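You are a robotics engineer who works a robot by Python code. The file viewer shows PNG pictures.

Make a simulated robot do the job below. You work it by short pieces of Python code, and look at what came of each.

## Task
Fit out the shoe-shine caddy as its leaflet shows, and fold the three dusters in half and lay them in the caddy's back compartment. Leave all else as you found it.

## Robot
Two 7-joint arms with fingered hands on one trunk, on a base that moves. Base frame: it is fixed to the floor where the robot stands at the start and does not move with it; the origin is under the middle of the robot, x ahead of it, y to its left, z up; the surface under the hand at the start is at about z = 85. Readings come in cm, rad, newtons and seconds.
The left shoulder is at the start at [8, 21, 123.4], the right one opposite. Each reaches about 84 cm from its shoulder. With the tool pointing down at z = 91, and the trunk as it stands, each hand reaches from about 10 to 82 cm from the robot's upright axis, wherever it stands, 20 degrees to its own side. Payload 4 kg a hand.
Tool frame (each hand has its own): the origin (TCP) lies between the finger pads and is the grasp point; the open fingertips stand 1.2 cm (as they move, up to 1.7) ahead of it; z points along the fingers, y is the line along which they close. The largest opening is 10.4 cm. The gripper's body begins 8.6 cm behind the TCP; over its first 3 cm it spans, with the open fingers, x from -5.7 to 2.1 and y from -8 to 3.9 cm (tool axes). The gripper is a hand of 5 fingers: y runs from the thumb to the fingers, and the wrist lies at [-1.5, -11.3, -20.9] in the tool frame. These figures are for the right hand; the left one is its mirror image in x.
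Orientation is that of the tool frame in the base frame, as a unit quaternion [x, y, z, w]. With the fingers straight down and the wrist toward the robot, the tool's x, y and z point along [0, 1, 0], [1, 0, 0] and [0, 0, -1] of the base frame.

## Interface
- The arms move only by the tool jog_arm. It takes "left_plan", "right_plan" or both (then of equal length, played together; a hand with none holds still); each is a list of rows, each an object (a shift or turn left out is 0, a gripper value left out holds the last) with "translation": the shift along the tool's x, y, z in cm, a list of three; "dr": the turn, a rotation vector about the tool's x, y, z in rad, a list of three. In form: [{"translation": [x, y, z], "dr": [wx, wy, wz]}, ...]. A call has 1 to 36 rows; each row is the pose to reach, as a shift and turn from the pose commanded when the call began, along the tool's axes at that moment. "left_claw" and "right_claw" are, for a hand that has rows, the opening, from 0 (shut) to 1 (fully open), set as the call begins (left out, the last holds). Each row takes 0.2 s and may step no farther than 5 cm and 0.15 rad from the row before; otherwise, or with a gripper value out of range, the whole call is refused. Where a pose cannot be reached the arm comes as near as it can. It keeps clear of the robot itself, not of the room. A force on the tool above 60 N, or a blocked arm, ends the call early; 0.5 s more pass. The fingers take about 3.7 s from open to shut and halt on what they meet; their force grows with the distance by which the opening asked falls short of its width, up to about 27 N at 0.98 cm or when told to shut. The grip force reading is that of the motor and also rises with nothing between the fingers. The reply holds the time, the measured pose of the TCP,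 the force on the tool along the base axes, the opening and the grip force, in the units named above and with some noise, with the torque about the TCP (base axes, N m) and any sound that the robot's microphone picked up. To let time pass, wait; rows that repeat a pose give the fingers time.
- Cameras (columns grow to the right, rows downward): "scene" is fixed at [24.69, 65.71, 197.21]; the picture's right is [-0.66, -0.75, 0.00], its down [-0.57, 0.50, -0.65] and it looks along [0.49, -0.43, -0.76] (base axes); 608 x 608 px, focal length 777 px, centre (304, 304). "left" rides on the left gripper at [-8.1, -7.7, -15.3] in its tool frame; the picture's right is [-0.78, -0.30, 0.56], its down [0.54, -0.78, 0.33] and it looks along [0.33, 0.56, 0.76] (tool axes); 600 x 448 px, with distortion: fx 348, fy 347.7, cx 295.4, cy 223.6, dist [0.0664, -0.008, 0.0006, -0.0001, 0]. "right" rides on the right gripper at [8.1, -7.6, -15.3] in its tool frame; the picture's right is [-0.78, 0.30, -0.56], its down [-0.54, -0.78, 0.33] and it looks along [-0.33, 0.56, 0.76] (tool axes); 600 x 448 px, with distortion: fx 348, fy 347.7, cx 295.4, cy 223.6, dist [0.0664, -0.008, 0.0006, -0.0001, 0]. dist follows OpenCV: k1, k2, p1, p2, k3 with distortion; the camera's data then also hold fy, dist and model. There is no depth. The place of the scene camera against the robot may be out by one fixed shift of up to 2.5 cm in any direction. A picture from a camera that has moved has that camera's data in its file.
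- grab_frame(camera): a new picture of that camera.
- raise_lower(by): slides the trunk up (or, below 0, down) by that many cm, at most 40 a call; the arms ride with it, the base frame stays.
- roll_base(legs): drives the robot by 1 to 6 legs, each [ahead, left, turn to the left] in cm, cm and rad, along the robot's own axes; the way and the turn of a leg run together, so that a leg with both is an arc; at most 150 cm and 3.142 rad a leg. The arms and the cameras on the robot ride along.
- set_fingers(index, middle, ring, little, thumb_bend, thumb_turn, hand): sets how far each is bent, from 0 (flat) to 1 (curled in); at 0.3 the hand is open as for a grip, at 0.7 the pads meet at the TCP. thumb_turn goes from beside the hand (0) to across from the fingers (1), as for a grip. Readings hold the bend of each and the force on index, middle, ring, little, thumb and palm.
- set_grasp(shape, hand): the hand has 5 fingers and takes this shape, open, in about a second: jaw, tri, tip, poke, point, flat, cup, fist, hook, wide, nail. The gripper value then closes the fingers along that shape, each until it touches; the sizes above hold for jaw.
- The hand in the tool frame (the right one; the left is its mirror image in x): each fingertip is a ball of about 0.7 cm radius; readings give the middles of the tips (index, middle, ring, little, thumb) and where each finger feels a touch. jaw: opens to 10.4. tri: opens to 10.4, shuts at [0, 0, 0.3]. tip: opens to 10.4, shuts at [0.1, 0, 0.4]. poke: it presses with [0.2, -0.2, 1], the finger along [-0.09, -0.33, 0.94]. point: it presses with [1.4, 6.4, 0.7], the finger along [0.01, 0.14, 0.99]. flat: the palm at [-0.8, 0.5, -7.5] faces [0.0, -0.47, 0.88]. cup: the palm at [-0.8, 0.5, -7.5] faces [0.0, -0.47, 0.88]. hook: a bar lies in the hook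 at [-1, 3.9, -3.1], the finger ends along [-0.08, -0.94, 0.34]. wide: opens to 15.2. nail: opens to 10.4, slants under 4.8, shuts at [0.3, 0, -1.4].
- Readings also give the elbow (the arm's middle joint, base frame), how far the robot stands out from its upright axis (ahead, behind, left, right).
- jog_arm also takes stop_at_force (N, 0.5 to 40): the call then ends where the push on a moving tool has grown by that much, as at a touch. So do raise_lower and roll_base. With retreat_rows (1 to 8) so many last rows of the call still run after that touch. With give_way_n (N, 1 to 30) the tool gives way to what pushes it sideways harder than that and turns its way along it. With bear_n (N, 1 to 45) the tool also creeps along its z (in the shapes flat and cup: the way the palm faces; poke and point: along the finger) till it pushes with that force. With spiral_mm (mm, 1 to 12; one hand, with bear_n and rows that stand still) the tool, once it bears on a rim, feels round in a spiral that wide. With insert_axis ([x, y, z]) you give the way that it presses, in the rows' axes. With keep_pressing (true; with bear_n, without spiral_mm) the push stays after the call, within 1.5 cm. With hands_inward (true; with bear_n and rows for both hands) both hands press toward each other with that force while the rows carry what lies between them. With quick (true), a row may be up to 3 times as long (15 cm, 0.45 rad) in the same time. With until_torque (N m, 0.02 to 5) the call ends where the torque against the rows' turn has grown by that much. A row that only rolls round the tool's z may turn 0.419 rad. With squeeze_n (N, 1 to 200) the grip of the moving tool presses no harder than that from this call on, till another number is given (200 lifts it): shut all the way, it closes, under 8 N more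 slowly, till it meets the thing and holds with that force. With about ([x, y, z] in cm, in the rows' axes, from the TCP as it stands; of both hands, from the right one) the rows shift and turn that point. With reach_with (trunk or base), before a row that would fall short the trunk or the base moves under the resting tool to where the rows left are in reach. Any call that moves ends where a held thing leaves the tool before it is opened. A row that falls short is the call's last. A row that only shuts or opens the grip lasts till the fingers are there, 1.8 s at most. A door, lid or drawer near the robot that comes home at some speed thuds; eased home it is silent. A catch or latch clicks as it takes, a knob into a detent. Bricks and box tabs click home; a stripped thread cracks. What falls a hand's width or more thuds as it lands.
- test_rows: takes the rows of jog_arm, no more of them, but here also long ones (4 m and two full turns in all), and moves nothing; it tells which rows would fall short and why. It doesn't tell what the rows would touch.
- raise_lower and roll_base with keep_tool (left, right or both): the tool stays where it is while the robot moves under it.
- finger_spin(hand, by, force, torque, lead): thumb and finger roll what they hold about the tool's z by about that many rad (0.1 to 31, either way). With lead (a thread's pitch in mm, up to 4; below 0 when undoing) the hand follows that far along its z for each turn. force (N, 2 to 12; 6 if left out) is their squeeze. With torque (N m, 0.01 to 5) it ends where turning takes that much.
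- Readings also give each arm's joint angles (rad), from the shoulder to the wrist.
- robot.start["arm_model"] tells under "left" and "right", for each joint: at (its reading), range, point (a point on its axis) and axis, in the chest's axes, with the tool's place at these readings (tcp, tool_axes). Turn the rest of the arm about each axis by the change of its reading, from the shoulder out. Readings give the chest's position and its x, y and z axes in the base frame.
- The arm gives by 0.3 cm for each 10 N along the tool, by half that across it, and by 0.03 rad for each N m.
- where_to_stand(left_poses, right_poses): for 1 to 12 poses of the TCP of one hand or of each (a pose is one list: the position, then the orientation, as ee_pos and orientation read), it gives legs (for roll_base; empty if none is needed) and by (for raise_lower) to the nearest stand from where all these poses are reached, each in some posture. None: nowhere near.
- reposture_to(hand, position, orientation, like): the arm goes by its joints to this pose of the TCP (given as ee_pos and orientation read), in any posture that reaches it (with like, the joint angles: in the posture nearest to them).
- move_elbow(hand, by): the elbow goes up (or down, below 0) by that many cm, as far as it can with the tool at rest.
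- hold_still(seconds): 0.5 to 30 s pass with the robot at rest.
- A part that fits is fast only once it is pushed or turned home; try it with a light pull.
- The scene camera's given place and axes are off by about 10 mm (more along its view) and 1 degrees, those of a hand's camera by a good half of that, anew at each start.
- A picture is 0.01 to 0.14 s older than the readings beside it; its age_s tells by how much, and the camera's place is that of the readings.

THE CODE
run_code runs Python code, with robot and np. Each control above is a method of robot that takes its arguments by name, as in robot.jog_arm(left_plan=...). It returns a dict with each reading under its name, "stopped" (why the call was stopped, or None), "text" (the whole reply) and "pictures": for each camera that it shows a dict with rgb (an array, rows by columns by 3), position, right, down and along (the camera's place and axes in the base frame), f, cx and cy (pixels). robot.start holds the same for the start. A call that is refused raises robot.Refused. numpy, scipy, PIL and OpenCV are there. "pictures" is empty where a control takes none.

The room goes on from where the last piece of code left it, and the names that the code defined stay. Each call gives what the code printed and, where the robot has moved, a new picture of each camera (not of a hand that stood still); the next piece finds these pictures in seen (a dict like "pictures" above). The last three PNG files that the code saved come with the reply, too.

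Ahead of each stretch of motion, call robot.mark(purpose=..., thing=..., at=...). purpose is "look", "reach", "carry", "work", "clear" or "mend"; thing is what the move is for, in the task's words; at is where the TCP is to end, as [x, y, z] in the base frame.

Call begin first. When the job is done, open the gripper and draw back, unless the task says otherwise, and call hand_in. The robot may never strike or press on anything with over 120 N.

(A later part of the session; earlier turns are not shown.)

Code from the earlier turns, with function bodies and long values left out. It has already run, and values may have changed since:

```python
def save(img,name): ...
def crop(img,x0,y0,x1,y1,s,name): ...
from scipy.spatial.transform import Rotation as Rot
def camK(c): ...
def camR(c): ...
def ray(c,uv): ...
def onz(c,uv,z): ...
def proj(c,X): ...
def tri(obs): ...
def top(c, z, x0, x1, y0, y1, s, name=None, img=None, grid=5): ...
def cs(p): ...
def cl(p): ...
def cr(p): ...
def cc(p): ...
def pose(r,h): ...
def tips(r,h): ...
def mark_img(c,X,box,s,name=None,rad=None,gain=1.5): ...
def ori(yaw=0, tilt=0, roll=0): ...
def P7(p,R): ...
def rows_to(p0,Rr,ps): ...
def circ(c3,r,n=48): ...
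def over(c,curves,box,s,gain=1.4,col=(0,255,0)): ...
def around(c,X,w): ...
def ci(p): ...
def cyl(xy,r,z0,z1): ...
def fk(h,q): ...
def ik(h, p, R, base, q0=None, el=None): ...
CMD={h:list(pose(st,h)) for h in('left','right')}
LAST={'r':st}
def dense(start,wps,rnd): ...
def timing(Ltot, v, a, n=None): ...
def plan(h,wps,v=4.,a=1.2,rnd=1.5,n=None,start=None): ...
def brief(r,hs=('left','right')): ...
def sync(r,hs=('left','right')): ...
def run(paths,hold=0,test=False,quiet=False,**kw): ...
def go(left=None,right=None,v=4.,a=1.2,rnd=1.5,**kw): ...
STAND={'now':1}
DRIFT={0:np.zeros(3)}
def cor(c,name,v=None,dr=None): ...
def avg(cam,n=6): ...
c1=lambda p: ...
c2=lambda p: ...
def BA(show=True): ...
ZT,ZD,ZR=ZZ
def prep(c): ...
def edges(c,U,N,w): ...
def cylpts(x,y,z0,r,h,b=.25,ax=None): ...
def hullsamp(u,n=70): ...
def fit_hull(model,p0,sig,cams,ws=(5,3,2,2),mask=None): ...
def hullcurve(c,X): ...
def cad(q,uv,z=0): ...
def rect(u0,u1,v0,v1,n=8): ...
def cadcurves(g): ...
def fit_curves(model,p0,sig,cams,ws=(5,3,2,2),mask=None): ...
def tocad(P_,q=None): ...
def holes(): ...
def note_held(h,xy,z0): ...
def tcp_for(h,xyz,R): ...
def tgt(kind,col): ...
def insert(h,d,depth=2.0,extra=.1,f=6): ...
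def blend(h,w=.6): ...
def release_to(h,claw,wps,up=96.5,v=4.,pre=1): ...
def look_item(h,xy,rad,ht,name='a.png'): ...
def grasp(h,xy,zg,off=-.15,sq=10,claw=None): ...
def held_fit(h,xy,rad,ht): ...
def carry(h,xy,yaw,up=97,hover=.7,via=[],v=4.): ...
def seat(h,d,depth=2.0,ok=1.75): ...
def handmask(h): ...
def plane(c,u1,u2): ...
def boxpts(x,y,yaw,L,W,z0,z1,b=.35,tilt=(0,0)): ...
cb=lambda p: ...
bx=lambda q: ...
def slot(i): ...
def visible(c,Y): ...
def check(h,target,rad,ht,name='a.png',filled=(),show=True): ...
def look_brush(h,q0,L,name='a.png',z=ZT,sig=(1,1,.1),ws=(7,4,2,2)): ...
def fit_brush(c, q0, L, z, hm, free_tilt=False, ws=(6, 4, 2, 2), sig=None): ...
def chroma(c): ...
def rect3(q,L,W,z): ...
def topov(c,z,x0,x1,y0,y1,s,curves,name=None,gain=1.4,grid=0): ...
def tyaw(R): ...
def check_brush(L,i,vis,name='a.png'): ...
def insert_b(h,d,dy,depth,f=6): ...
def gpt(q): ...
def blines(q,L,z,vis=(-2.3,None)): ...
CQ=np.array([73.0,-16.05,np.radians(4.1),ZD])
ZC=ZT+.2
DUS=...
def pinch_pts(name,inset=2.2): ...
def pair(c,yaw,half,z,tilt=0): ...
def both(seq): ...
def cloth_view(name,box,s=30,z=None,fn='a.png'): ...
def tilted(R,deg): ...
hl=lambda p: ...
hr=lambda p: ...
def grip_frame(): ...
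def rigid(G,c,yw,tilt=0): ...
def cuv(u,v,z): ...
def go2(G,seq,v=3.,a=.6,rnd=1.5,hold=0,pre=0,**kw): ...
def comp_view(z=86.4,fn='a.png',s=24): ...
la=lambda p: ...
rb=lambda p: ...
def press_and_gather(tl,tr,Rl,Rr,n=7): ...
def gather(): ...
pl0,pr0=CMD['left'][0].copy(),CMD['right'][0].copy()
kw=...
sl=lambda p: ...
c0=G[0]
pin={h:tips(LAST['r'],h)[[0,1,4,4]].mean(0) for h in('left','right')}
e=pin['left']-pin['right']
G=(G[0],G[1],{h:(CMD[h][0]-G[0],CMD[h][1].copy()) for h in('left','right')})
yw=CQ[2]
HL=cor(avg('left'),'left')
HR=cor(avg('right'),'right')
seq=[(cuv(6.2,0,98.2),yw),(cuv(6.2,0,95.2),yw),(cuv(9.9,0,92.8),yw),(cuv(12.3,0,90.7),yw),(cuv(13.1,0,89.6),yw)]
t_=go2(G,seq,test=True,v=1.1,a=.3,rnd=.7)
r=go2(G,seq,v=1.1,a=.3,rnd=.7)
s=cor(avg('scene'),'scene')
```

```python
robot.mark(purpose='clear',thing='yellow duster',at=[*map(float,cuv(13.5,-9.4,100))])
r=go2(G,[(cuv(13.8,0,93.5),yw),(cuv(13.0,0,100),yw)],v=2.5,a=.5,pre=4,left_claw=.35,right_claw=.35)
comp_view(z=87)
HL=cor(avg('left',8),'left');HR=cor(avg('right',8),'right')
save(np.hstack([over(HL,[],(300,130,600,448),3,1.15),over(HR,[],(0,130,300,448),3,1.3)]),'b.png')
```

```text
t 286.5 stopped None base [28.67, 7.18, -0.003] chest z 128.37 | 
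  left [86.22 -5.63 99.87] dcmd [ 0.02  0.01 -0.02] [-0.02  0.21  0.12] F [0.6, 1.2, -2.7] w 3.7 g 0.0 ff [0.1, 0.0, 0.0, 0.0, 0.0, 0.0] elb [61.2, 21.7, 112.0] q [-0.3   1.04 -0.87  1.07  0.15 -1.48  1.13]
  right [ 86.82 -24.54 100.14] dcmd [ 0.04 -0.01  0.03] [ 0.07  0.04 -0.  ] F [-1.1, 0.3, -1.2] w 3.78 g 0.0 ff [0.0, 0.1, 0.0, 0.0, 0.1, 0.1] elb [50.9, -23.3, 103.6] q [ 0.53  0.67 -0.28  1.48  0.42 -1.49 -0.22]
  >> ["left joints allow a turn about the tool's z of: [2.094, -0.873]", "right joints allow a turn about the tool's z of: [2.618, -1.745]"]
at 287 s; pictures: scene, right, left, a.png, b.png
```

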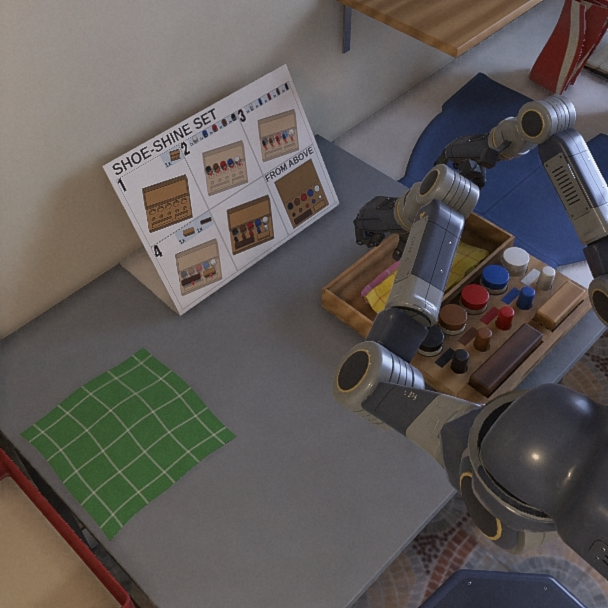

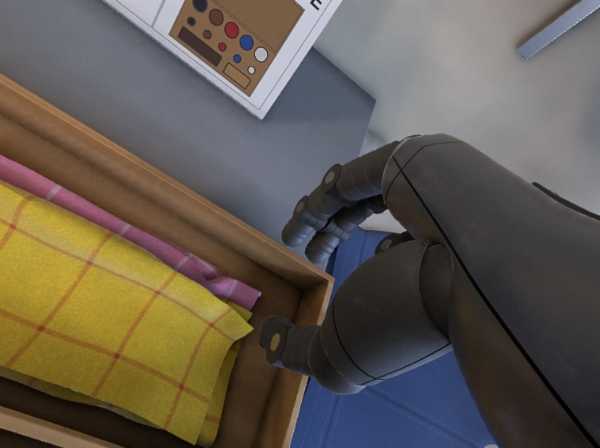

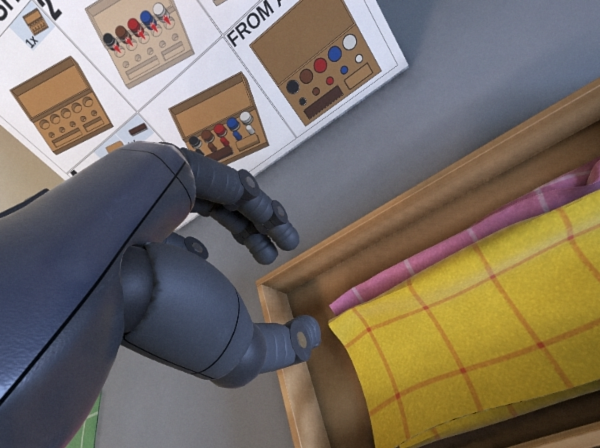

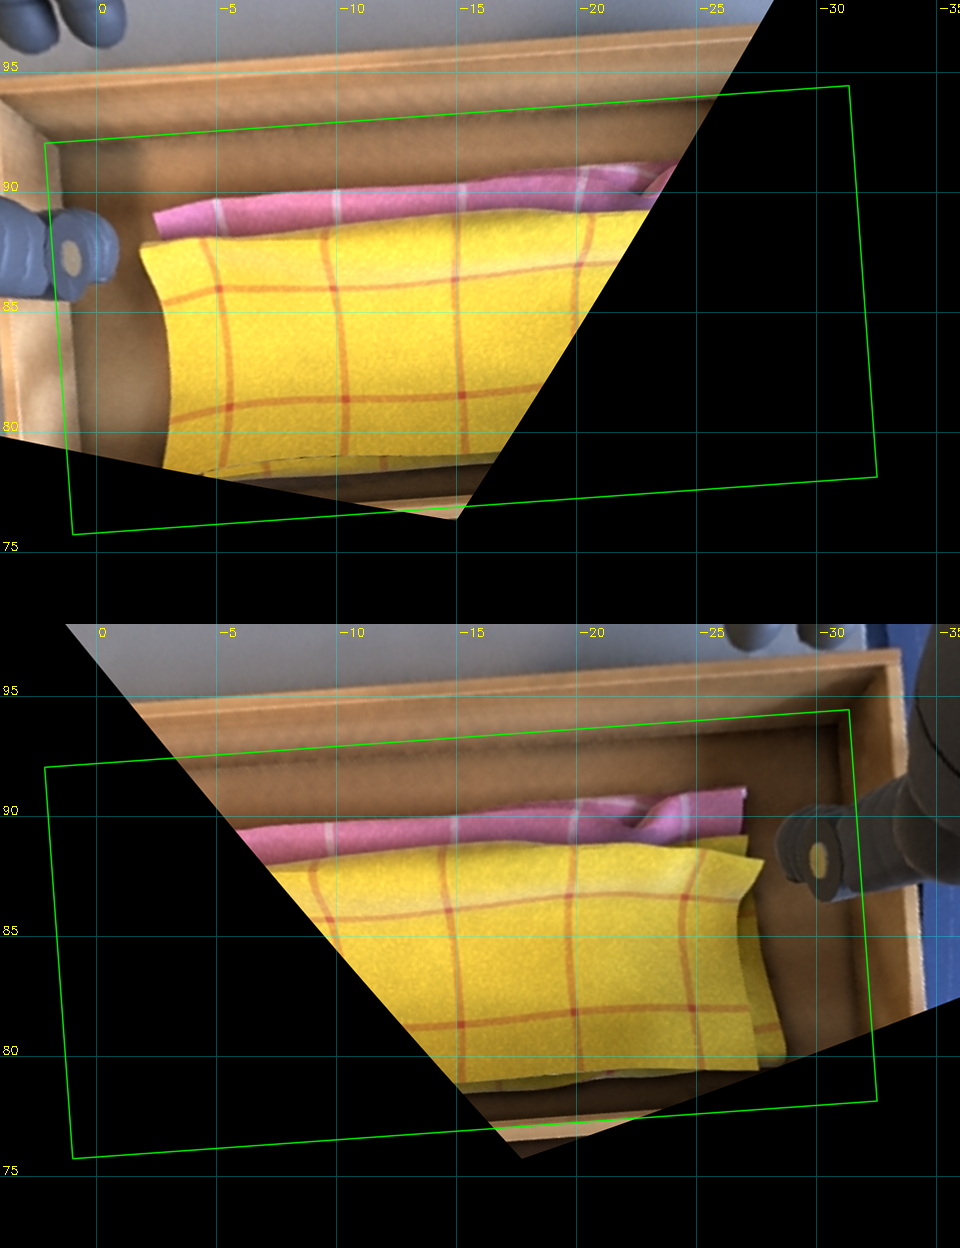

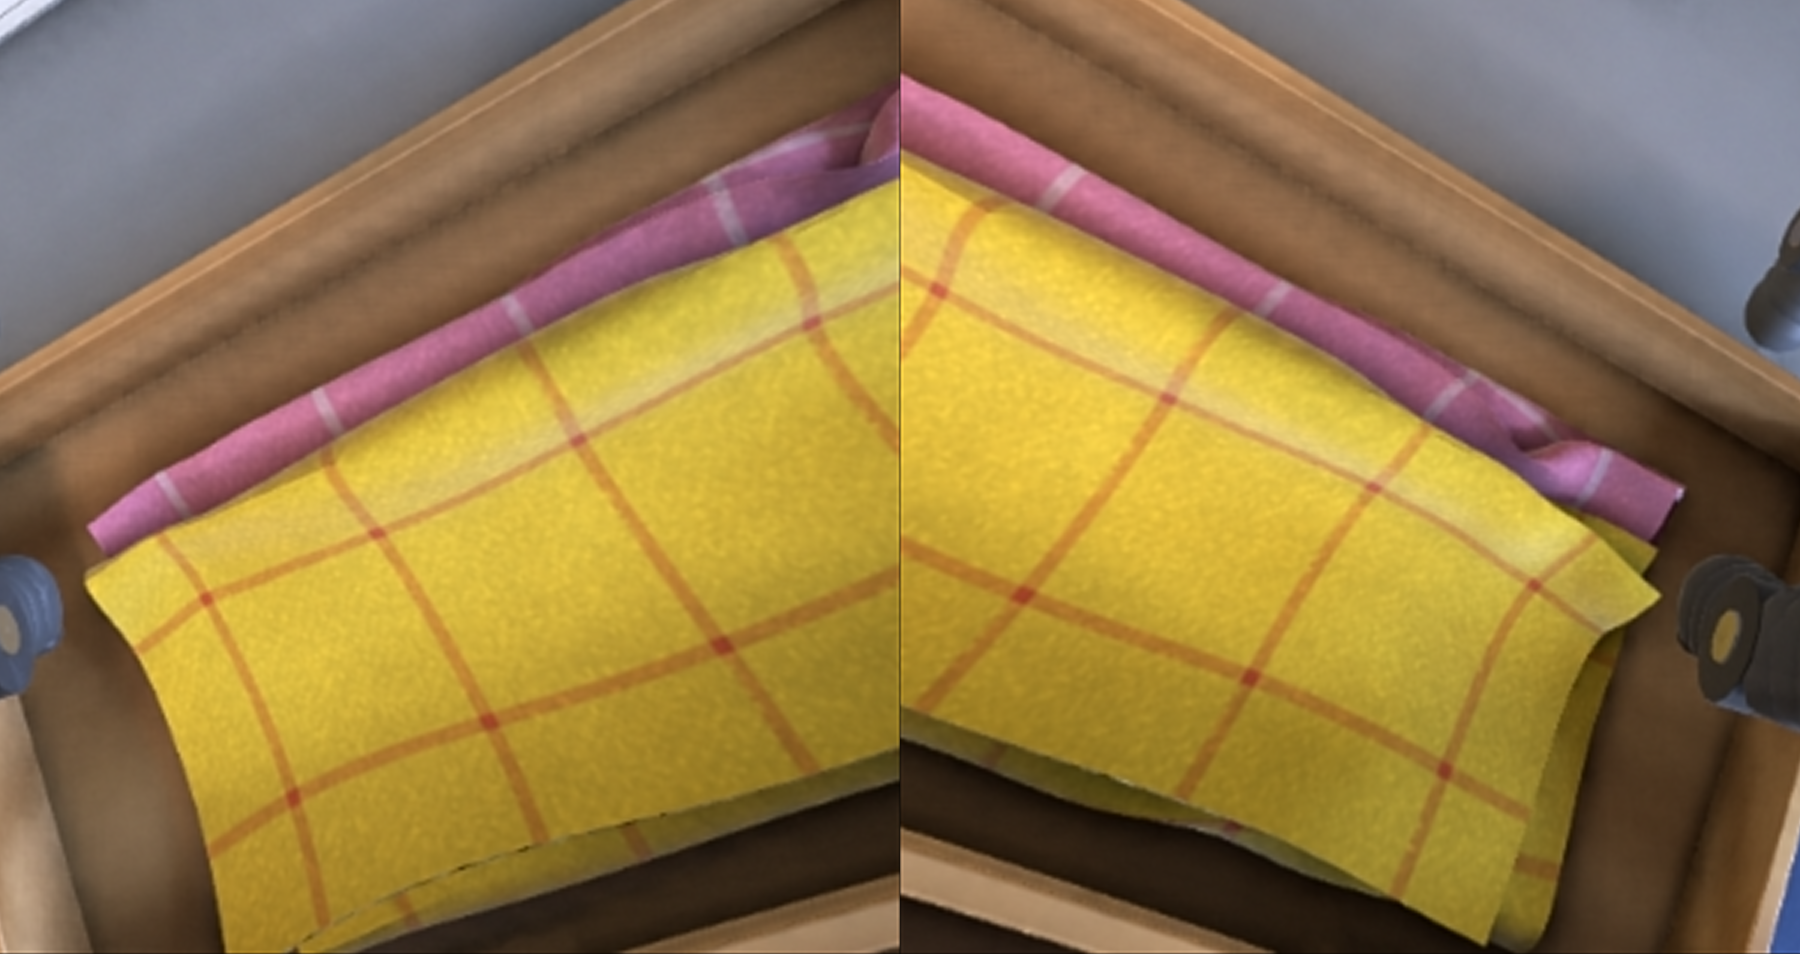

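```python
import inspect
print(DUS)
c=avg('scene',4)
from PIL import Image
Image.fromarray(c['rgb'].astype(np.uint8)).resize((1216,1216),Image.LANCZOS).save('s.png')
```

```text
{'pink': array([[54.29, 27.5 , 85.37],
       [55.6 ,  2.84, 85.37],
       [80.63,  3.77, 85.37],
       [79.37, 28.54, 85.37]]), 'green': array([[ 80.16,  56.24,  85.37],
       [ 81.57,  31.58,  85.37],
       [106.58,  32.6 ,  85.37],
       [105.24,  57.36,  85.37]]), 'yellow': array([[52.4 , 54.48, 85.37],
       [53.72, 29.6 , 85.37],
       [78.76, 30.6 , 85.37],
       [77.44, 55.48, 85.37]])}
at 287 s; pictures: s.png
```

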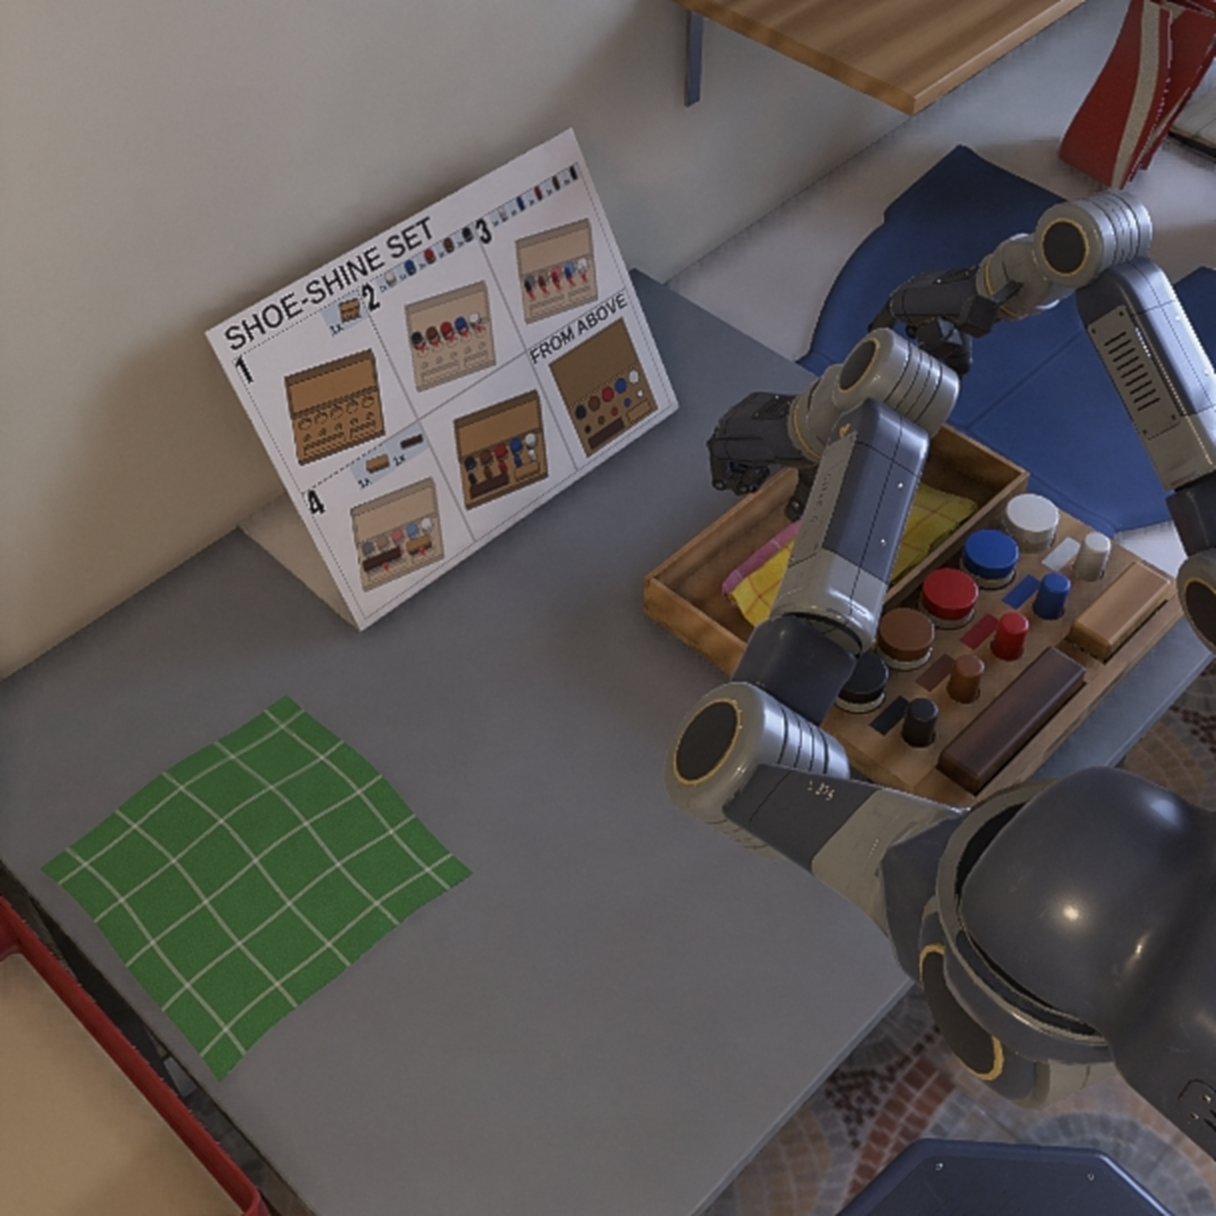

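```python
r=LAST['r'];print(r['text'][:2500])
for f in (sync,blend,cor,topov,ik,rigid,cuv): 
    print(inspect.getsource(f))
cs=cor(c,'scene')
save(topov(cs,ZC,74,112,26,62,24,[np.vstack([DUS['green'],DUS['green'][:1]])],gain=1.2,grid=5),'a.png')
pl,pr,yw=pinch_pts('green',2.6);print(pl,pr,yw)
Rl=ori(yw,1.3,-3);Rr=ori(yw,1.3,3)
print(robot.where_to_stand(left_poses=[pose([*pl[:2],86],Rl),pose([*pl[:2],104],Rl),pose(cuv(6,10,105),Rl),pose(cuv(14,10,90),Rl)],right_poses=[pose([*pr[:2],86],Rr),pose([*pr[:2],104],Rr),pose(cuv(6,-10,105),Rr),pose(cuv(14,-10,90),Rr)])['text'])
```

```text
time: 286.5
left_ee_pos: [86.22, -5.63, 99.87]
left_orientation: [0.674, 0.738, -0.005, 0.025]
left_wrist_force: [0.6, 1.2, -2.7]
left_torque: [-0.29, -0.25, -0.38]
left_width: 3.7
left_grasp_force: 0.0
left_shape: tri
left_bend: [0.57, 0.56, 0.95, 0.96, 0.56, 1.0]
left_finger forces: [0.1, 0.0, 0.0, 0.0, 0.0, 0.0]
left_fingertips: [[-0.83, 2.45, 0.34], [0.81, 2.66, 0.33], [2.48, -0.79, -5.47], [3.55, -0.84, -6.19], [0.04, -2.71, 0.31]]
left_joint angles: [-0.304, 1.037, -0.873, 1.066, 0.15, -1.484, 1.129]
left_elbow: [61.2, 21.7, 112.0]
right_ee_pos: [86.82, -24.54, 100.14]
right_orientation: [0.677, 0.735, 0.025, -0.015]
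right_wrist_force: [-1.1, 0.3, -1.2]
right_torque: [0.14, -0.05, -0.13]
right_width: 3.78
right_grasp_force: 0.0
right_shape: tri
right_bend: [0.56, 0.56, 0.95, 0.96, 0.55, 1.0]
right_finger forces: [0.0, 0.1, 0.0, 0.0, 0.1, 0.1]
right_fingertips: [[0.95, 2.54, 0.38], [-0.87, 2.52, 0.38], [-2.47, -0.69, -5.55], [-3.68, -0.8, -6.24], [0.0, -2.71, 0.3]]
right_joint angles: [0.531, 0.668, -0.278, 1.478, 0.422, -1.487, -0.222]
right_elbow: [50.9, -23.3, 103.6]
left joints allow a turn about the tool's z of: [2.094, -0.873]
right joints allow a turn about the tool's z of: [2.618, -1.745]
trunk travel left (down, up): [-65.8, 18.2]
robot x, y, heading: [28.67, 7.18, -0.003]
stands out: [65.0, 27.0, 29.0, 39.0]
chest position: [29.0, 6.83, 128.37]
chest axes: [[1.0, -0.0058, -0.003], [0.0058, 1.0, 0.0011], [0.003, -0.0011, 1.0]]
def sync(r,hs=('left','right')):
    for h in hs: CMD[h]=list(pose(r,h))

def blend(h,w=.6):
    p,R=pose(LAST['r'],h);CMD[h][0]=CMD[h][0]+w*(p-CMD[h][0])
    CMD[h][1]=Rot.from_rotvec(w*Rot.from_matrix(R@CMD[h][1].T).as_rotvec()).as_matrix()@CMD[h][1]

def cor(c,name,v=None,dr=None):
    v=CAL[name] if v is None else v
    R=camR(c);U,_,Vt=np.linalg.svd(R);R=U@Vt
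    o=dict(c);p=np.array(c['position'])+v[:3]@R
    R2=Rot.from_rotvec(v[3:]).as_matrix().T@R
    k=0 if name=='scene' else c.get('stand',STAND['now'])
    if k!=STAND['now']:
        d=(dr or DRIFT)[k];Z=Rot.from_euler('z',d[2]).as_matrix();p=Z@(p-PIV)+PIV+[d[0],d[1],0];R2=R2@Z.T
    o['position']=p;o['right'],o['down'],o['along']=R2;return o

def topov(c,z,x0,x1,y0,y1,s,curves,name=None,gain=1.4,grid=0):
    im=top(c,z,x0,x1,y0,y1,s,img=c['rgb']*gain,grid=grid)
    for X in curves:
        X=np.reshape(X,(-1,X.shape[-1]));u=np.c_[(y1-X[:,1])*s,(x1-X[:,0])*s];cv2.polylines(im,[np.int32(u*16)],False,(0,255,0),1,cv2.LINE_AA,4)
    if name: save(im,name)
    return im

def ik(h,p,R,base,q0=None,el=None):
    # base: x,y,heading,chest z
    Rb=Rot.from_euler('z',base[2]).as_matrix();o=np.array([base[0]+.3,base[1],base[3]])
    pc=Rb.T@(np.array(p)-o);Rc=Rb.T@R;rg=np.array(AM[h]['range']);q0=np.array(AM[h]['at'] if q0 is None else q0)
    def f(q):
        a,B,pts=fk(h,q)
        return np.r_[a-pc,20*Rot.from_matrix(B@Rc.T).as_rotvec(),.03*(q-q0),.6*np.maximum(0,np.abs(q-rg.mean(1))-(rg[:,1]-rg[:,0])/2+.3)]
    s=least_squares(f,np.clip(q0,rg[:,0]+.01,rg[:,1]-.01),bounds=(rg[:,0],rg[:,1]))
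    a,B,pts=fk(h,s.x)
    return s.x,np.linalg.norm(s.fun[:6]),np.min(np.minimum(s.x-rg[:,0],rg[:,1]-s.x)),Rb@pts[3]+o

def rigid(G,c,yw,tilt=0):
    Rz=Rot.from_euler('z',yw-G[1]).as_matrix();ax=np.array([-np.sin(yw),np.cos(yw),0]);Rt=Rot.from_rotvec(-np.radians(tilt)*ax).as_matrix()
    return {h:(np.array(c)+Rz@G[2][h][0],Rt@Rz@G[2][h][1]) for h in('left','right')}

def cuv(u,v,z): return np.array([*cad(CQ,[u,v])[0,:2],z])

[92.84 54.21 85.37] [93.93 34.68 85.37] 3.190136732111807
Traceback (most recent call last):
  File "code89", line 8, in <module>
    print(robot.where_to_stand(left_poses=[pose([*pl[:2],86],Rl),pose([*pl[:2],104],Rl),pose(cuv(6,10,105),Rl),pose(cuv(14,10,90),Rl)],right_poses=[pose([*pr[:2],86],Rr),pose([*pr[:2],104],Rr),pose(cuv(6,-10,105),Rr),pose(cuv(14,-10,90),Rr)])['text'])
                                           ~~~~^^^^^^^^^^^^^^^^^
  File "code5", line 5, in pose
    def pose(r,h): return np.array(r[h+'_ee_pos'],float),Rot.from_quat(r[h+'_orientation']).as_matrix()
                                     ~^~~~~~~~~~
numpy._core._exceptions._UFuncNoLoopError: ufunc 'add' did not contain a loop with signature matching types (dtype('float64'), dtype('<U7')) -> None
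at 287 s; pictures: a.png
```

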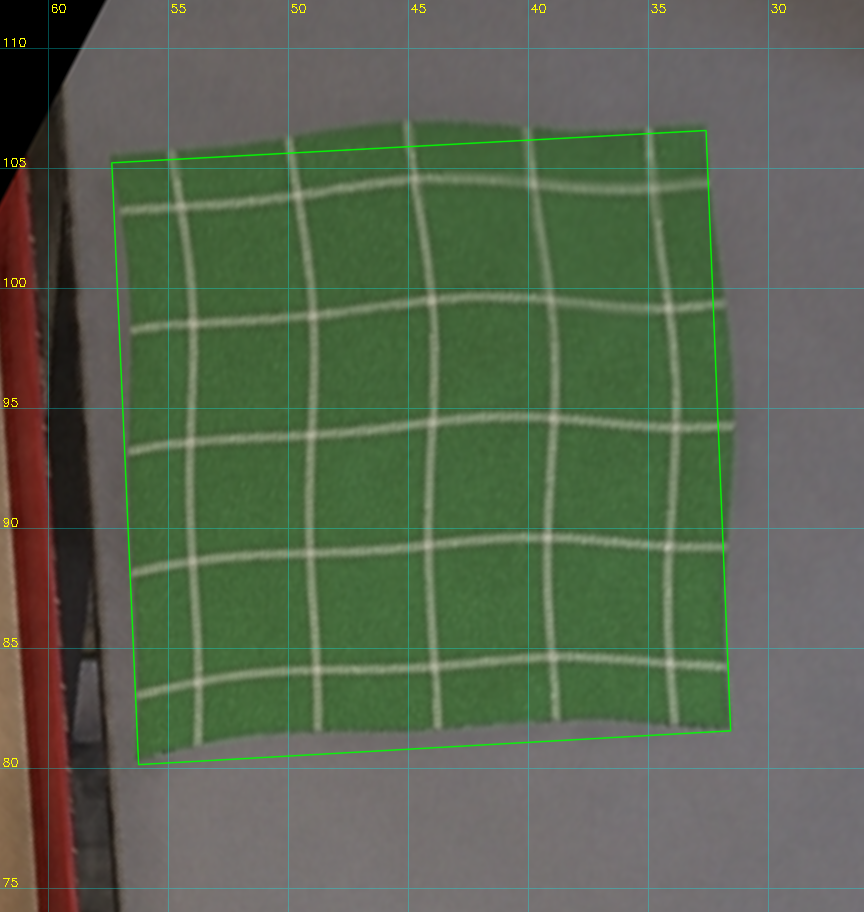

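```python
def pq(p,R): return [*map(float,p),*map(float,Rot.from_matrix(R).as_quat())]
pl=np.array([93.1,53.9]);pr=np.array([94.0,34.5]);yw=3
Rl=ori(yw,1.3,-3);Rr=ori(yw,1.3,3)
L=[([*pl,86],Rl),([*pl,104],Rl),(cuv(6,10,105),Rl),(cuv(14,10,90),Rl)]
R_=[([*pr,86],Rr),([*pr,104],Rr),(cuv(6,-10,105),Rr),(cuv(14,-10,90),Rr)]
print(robot.where_to_stand(left_poses=[pq(*a) for a in L],right_poses=[pq(*a) for a in R_])['text'])
r=LAST['r']
for base in [(40,16,0,128.4),(38,16,0,128.4),(40,18,0,128.4),(40,16,0,124),(36,14,0,124),(38,20,0,126)]:
    print(base)
    for h,A in(('left',L),('right',R_)):
        print('  ',h,[ (round(e,2),round(m,2),np.round(el).tolist()) for q,e,m,el in [ik(h,p,R,base,r[h+'_joint angles']) for p,R in A]])
print(robot.start['text'][:1500])
```

```text
legs: [[15.0, 15.0, 0.0], [0.0, 0.0, -0.262]]
by: -20.0
(40, 16, 0, 128.4)
   left [(np.float64(0.0), np.float64(0.9), [54.0, 45.0, 100.0]), (np.float64(0.0), np.float64(0.43), [59.0, 52.0, 105.0]), (np.float64(0.0), np.float64(0.29), [75.0, 25.0, 125.0]), (np.float64(0.0), np.float64(0.59), [68.0, 26.0, 109.0])]
   right [(np.float64(0.0), np.float64(0.7), [66.0, 6.0, 107.0]), (np.float64(0.0), np.float64(0.49), [70.0, 7.0, 112.0]), (np.float64(0.0), np.float64(0.29), [48.0, -22.0, 104.0]), (np.float64(0.0), np.float64(0.62), [54.0, -11.0, 100.0])]
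(38, 16, 0, 128.4)
   left [(np.float64(0.0), np.float64(0.94), [53.0, 47.0, 101.0]), (np.float64(0.0), np.float64(0.47), [58.0, 52.0, 106.0]), (np.float64(0.0), np.float64(0.29), [73.0, 25.0, 123.0]), (np.float64(0.0), np.float64(0.64), [66.0, 26.0, 109.0])]
   right [(np.float64(0.0), np.float64(0.59), [65.0, 7.0, 108.0]), (np.float64(0.0), np.float64(0.54), [68.0, 8.0, 113.0]), (np.float64(0.0), np.float64(0.29), [48.0, -22.0, 104.0]), (np.float64(0.0), np.float64(0.66), [53.0, -12.0, 100.0])]
(40, 18, 0, 128.4)
   left [(np.float64(0.0), np.float64(0.9), [53.0, 46.0, 100.0]), (np.float64(0.0), np.float64(0.42), [59.0, 53.0, 104.0]), (np.float64(0.0), np.float64(0.29), [74.0, 25.0, 124.0]), (np.float64(0.0), np.float64(0.62), [68.0, 26.0, 110.0])]
   right [(np.float64(0.0), np.float64(0.8), [66.0, 6.0, 106.0]), (np.float64(0.0), np.float64(0.46), [70.0, 8.0, 111.0]), (np.float64(0.0), np.float64(0.29), [49.0, -21.0, 104.0]), (np.float64(0.0), np.float64(0.62), [54.0, -10.0, 100.0])]
(40, 16, 0, 124)
   left [(np.float64(0.0), np.float64(0.78), [55.0, 46.0, 96.0]), (np.float64(0.0), np.float64(0.33), [61.0, 53.0, 102.0]), (np.float64(0.0), np.float64(0.29), [76.0, 25.0, 126.0]), (np.float64(0.0), np.float64(0.49), [69.0, 26.0, 105.0])]
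   right [(np.float64(0.0), np.float64(0.8), [67.0, 6.0, 103.0]), (np.float64(0.0), np.float64(0.4), [71.0, 8.0, 109.0]), (np.float64(0.0), np.float64(0.29), [48.0, -27.0, 103.0]), (np.float64(0.0), np.float64(0.5), [55.0, -13.0, 96.0])]
(36, 14, 0, 124)
   left [(np.float64(0.0), np.float64(0.86), [53.0, 48.0, 99.0]), (np.float64(0.0), np.float64(0.43), [59.0, 52.0, 105.0]), (np.float64(0.0), np.float64(0.29), [73.0, 26.0, 123.0]), (np.float64(0.0), np.float64(0.56), [66.0, 25.0, 106.0])]
   right [(np.float64(0.0), np.float64(0.48), [65.0, 7.0, 107.0]), (np.float64(0.0), np.float64(0.56), [67.0, 8.0, 113.0]), (np.float64(0.0), np.float64(0.29), [48.0, -28.0, 103.0]), (np.float64(0.0), np.float64(0.57), [53.0, -15.0, 96.0])]
(38, 20, 0, 126)
   left [(np.float64(0.0), np.float64(0.87), [53.0, 50.0, 98.0]), (np.float64(0.0), np.float64(0.4), [59.0, 56.0, 104.0]), (np.float64(0.0), np.float64(0.29), [72.0, 26.0, 122.0]), (np.float64(0.0), np.float64(0.66), [66.0, 26.0, 110.0])]
   right [(np.float64(0.0), np.float64(0.86), [64.0, 7.0, 104.0]), (np.float64(0.0), np.float64(0.44), [69.0, 9.0, 109.0]), (np.float64(0.0), np.float64(0.29), [48.0, -21.0, 104.0]), (np.float64(0.0), np.float64(0.59), [54.0, -11.0, 99.0])]
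time: 0.0
left_ee_pos: [41.61, 22.09, 100.44]
left_orientation: [0.706, 0.708, 0.002, -0.002]
left_wrist_force: [0.0, 0.0, 0.0]
left_torque: [0.0, 0.0, 0.0]
left_width: 10.36
left_grasp_force: 0.0
left_shape: jaw
left_bend: [0.3, 0.3, 0.3, 0.3, 0.3, 0.97]
left_finger forces: [0.0, 0.0, 0.0, 0.0, 0.0, 0.1]
left_fingertips: [[-0.63, 5.74, 0.28], [1.07, 5.86, 0.4], [2.81, 6.03, 0.08], [4.28, 5.67, -1.89], [0.01, -5.9, 0.23]]
left_joint angles: [1.164, 0.862, -1.286, 2.253, 0.628, -1.702, 0.653]
left_elbow: [15.1, 42.3, 103.4]
right_ee_pos: [58.69, -17.66, 100.57]
right_orientation: [0.707, 0.707, -0.001, 0.001]
right_wrist_force: [0.0, 0.0, 0.0]
right_torque: [0.0, 0.0, 0.0]
right_width: 10.36
right_grasp_force: 0.1
right_shape: jaw
right_bend: [0.3, 0.3, 0.3, 0.3, 0.3, 0.97]
right_finger forces: [0.0, 0.0, 0.0, 0.0, 0.0, 0.0]
right_fingertips: [[0.62, 5.77, 0.22], [-1.05, 5.95, 0.41], [-2.79, 5.86, 0.02], [-4.29, 5.72, -1.92], [-0.04, -5.86, 0.21]]
right_joint angles: [-0.012, 0.731, -0.047, 1.59, -0.005, -1.674, 0.054]
right_elbow: [26.5, -20.9, 99.7]
trunk travel left (down, up): [-60.9, 23.1]
robot x, y, heading: [-0.03, 0.16, 0.001]
stands out: [66.0, 27.0, 50.0, 28.0]
chest position: [0.3, 0.07, 123.38]
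chest axes: [[1.0, 0.0, -0.0025], [0.0, 1.0, -0.0006], [0.0025, 0.0006, 1.0]]
at 287 s; pictures: scene
```

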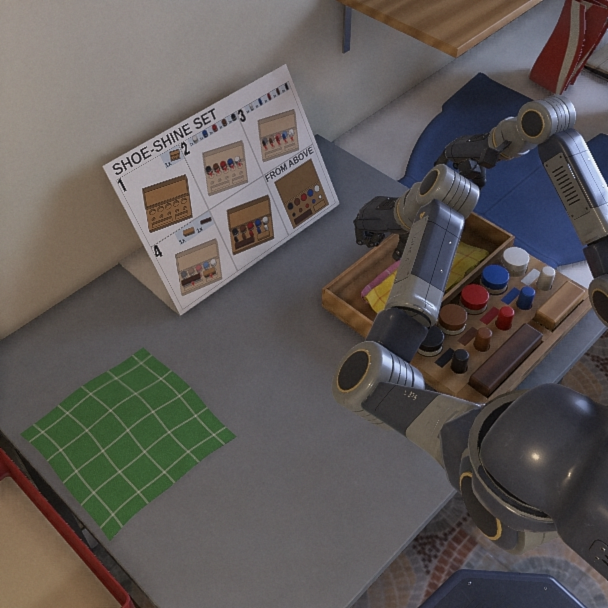

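```python
print(onz(cs,np.array([[345,608],[455,493],[600,330]],float),ZT), STAND, DRIFT)
robot.mark(purpose='reach',thing='green duster',at=[93.1,53.9,86])
r=robot.roll_base(legs=[[9.5,9,0]]);LAST['r']=r;sync(r);print(r['stopped']);brief(r,['left','right']);print(r['robot x, y, heading'],r['chest position'])
Lw=[([93.1,30,99],Rl),([*pl,94],Rl),([*pl,89.5],Rl)]
Rw=[([94,10,99],Rr),([*pr,94],Rr),([*pr,89.5],Rr)]
go(left=Lw,right=Rw,v=4,a=.8,rnd=3,test=True)
```

```text
[[ 50.27  37.24  85.17]
 [ 51.58  12.83  85.17]
 [ 55.26 -30.23  85.17]] {'now': 1} {0: array([ 0.12,  0.04, -0.01])}
None
t 288.4 stopped None base [38.17, 15.52, -0.002] chest z 128.37 | 
  left [95.9   3.23 99.87] dcmd [0. 0. 0.] [0. 0. 0.] F [0.0, -0.7, 0.1] w 3.7 g 0.2 ff [0.1, 0.1, 0.0, 0.0, 0.0, 0.0] elb [70.8, 30.6, 112.0] q [-0.3   1.04 -0.87  1.06  0.15 -1.48  1.13]
  right [ 96.49 -15.65 100.14] dcmd [0. 0. 0.] [0. 0. 0.] F [-1.2, -0.4, 0.3] w 3.78 g 0.0 ff [0.0, 0.0, 0.1, 0.0, 0.0, 0.0] elb [60.6, -14.4, 103.6] q [ 0.53  0.67 -0.28  1.48  0.42 -1.49 -0.22]
[38.17, 15.52, -0.002] [38.69, 15.73, 128.37]
19 rows: every row is in reach
left fingertips at the last pose, as now bent (base frame): [[95.6, 53.2, 89.2], [95.7, 54.8, 89.2], [92.0, 56.6, 94.9], [92.0, 57.7, 95.5], [90.4, 53.7, 89.2]]
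right fingertips at the last pose, as now bent (base frame): [[96.7, 35.5, 89.1], [96.6, 33.8, 89.1], [93.4, 31.6, 94.9], [93.4, 30.4, 95.4], [91.4, 34.3, 89.1]]
at 288 s; pictures: scene, right, left
```

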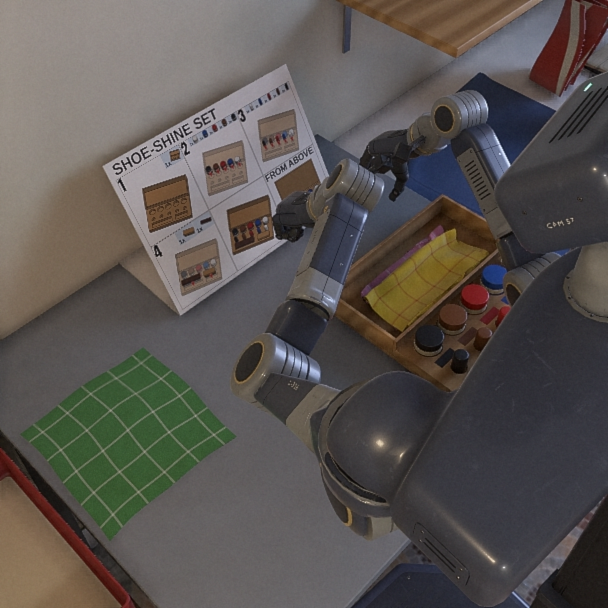

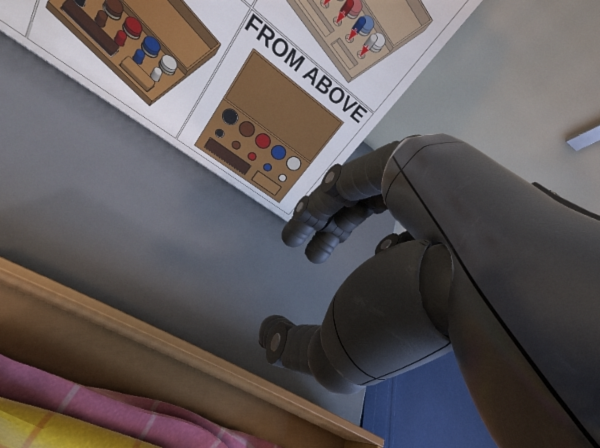

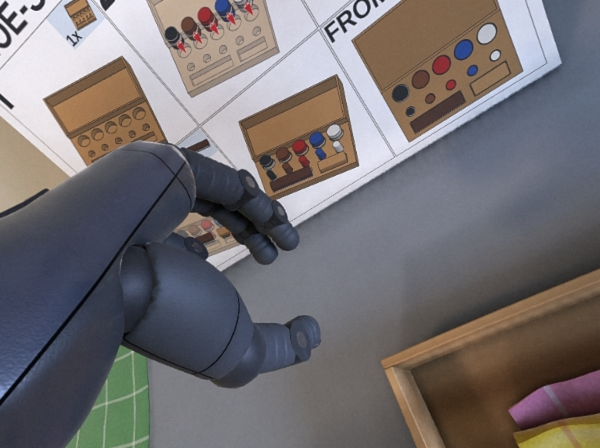

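```python
c=avg('scene',10);cs=cor(c,'scene')
a=np.clip(c['rgb'][190:360,330:530]*1.4,0,255).astype(np.uint8)
Image.fromarray(a).resize((1200,1020),Image.BICUBIC).save('s.png')
save(topov(cs,87.5,72,98,-36,4,26,[cad(CQ,[[3.95,16.8],[20.3,16.8],[20.3,-16.8],[3.95,-16.8],[3.95,16.8]])],gain=1.5,grid=5),'a.png')
```

```text
at 288 s; pictures: s.png, a.png
```

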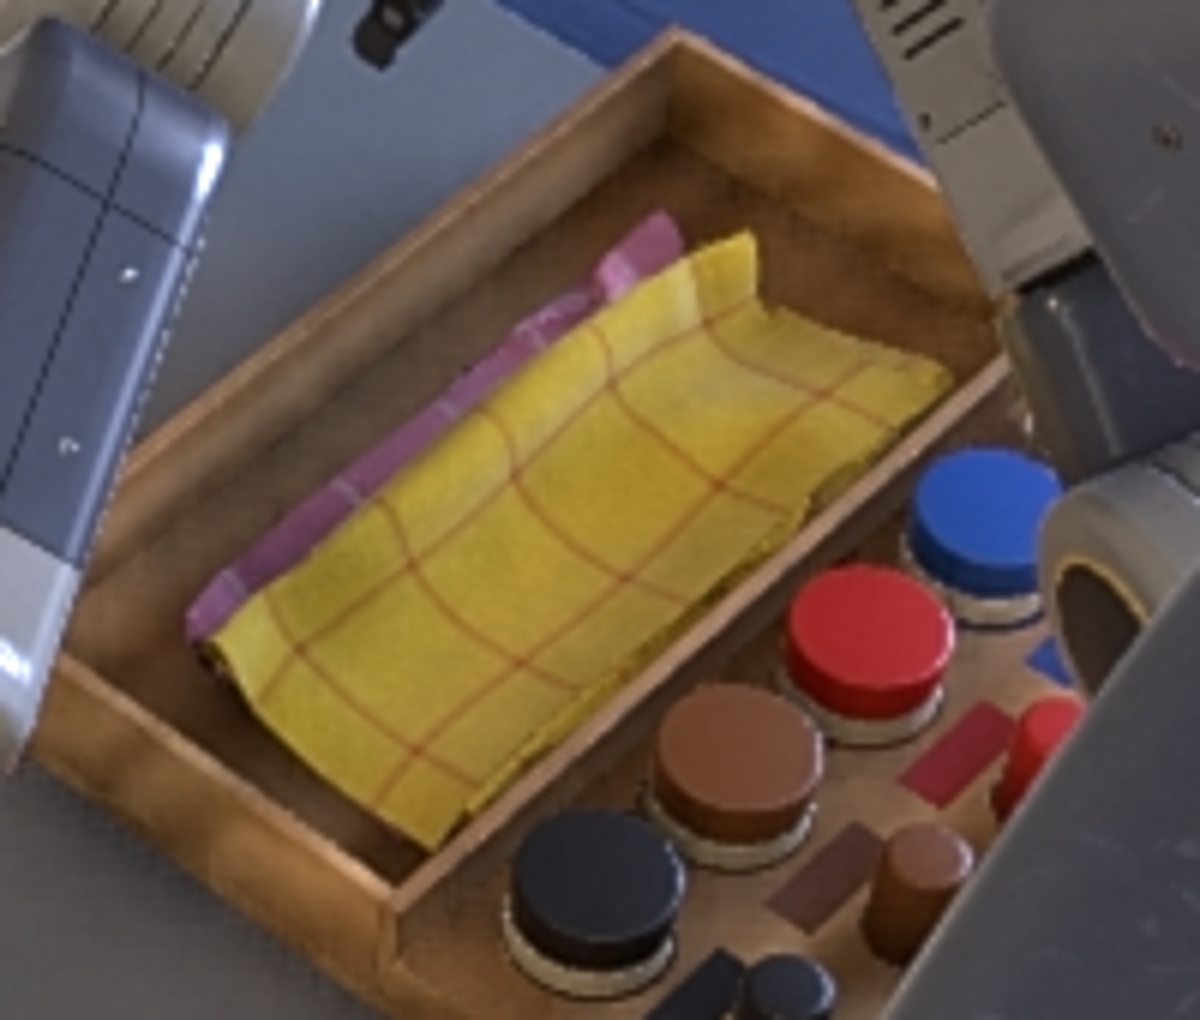

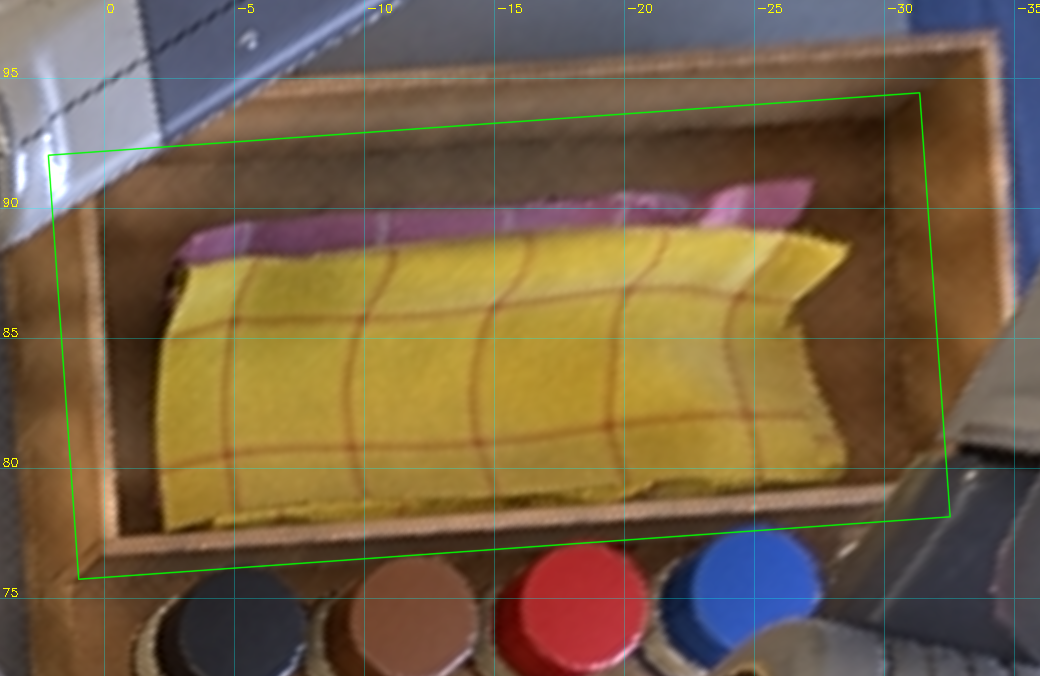

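```python
robot.mark(purpose='reach',thing='green duster',at=[93.1,53.9,86])
r=go(left=Lw,right=Rw,v=4,a=.8,rnd=3,left_claw=.62,right_claw=.62)
cloth_view('green',(78,110,28,62),s=20)
for h in('left','right'): print(tips(r,h)[[0,1,4]].tolist())
```

```text
t 293.3 stopped None base [38.16, 15.51, -0.002] chest z 128.42 | 
  left [93.11 53.82 89.58] dcmd [ 0.01 -0.08  0.08] [0.12 0.17 0.03] F [-1.1, 1.9, 0.8] w 6.44 g 0.1 ff [0.0, 0.0, 0.0, 0.0, 0.0, 0.0] elb [52.7, 49.7, 102.0] q [ 1.03  0.55 -0.78  1.4   0.55 -1.14 -0.18]
  right [94.09 34.46 89.43] dcmd [ 0.09 -0.04 -0.07] [-0.11 -0.07 -0.28] F [-1.5, -0.6, 0.4] w 6.22 g 0.1 ff [0.0, 0.0, 0.0, 0.0, 0.1, 0.1] elb [65.5, 6.1, 108.5] q [-0.58  0.9  -0.57  0.75 -0.1  -1.14  1.05]
  >> ["left joints allow a turn about the tool's z of: [1.745, -2.618]", "right joints allow a turn about the tool's z of: [0.524, -1.571]"]
[[97.02260299651694, 53.21935142153499, 89.34706422165182], [97.05064971881396, 54.82756019341919, 89.19881467729125], [89.08006285923493, 53.625270172672835, 89.26841223414364]]
[[97.95241897523805, 35.54859679617043, 89.06795487147521], [97.9929591269984, 33.84572341896325, 89.0813248862197], [90.14141603033609, 34.27497065087528, 89.0855456859384]]
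at 293 s; pictures: scene, right, left, a.png
```

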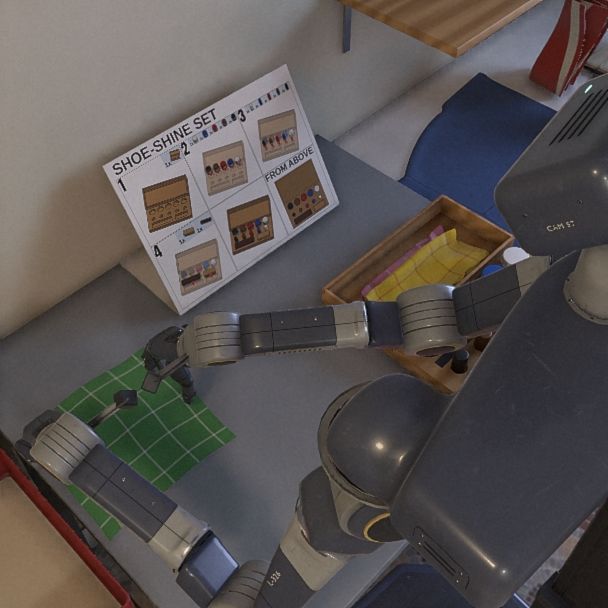

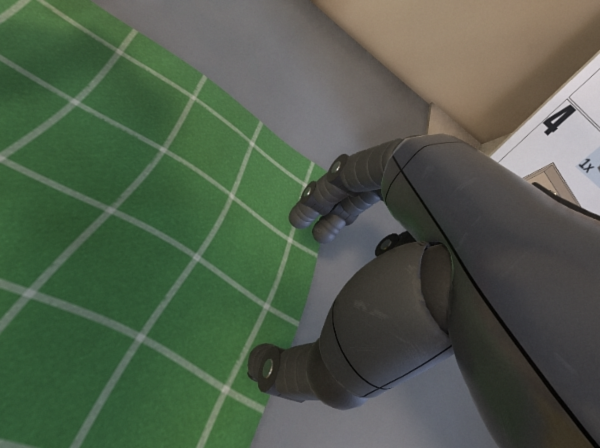

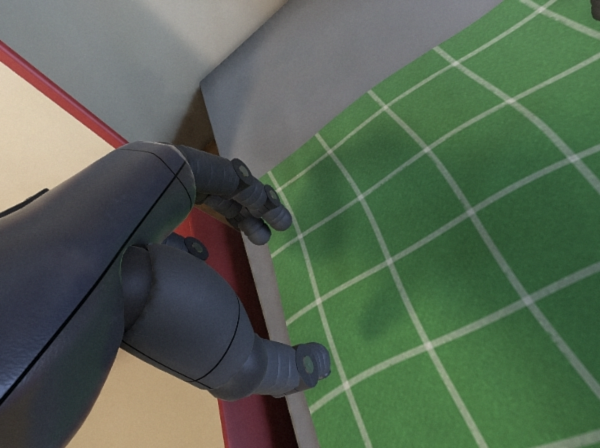

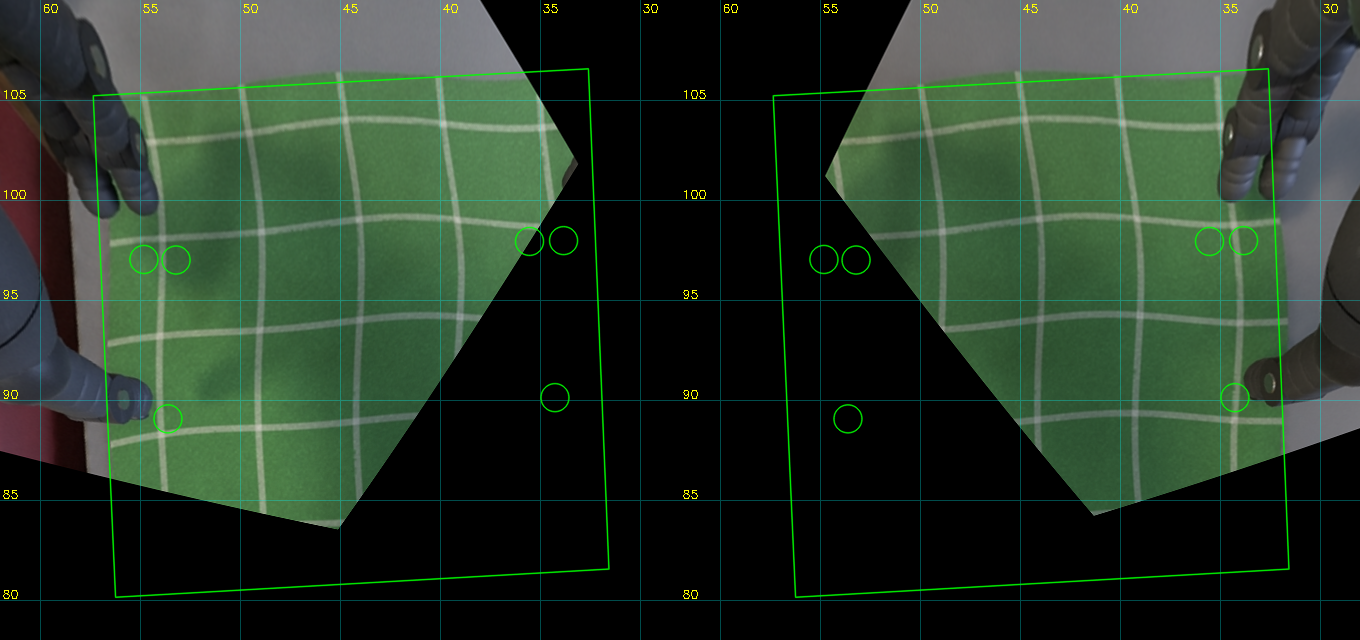

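```python
tl=np.array([93.3,53.7,86.5]);tr=np.array([94.1,34.4,86.5])
robot.mark(purpose='reach',thing='green duster',at=tl.tolist())
P_={'left':plan('left',[(tl,Rl)],v=.7,a=.35,n=6),'right':plan('right',[(tr,Rr)],v=.7,a=.35,n=6)}
r=run(P_);blend('left');blend('right')
r=run({h:[tuple(CMD[h])]*7 for h in('left','right')},bear_n=8)
for h in('left','right'): print(np.round(tips(r,h)[[0,1,4]],2).tolist(),r[h+'_torque'])
```

```text
t 294.9 stopped None base [38.16, 15.51, -0.002] chest z 128.42 | 
  left [93.31 53.68 86.62] dcmd [ 0.01 -0.02  0.12] [-0.04  0.16 -0.13] F [0.2, 0.5, 2.3] w 6.44 g 0.1 ff [0.1, 0.0, 0.0, 0.0, 0.1, 0.0] elb [52.3, 49.3, 101.7] q [ 1.03  0.52 -0.81  1.33  0.55 -1.05 -0.21]
  right [94.18 34.32 86.42] dcmd [ 0.08 -0.08 -0.08] [-0.11 -0.07 -0.28] F [-2.2, -1.8, 1.9] w 6.22 g 0.0 ff [0.0, 0.0, 0.1, 0.0, 0.0, 0.1] elb [65.1, 6.3, 108.2] q [-0.6   0.89 -0.58  0.67 -0.12 -1.05  1.09]
  >> ["left joints allow a turn about the tool's z of: [1.571, -2.443]", "right joints allow a turn about the tool's z of: [0.524, -1.396]"]
t 296.8 stopped None base [38.16, 15.51, -0.002] chest z 128.43 | 
  left [93.36 53.67 86.18] dcmd [ 0.05 -0.02 -0.39] [0.14 0.4  0.1 ] F [-1.9, -0.5, 8.3] w 6.44 g 0.1 ff [0.0, 0.0, 0.0, 0.0, 0.0, 0.0] elb [52.5, 49.3, 101.8] q [ 1.02  0.53 -0.81  1.31  0.55 -1.04 -0.21]
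  right [94.23 34.43 86.21] dcmd [ 0.08  0.08 -0.24] [ 0.12  0.14 -0.19] F [-1.9, -1.8, 7.1] w 6.41 g 0.1 ff [0.0, 0.0, 0.0, 0.1, 0.0, 0.1] elb [65.2, 6.6, 108.4] q [-0.61  0.9  -0.57  0.64 -0.11 -1.03  1.09]
  >> ["left joints allow a turn about the tool's z of: [1.571, -2.443]", "right joints allow a turn about the tool's z of: [0.524, -1.396]"]
[[97.27, 53.07, 85.93], [97.3, 54.68, 85.78], [89.25, 53.47, 85.83]] [-0.13, 0.11, -0.04]
[[98.09, 35.51, 85.84], [98.13, 33.81, 85.85], [90.28, 34.25, 85.88]] [0.38, 0.13, 0.17]
at 297 s; pictures: scene, right, left
```

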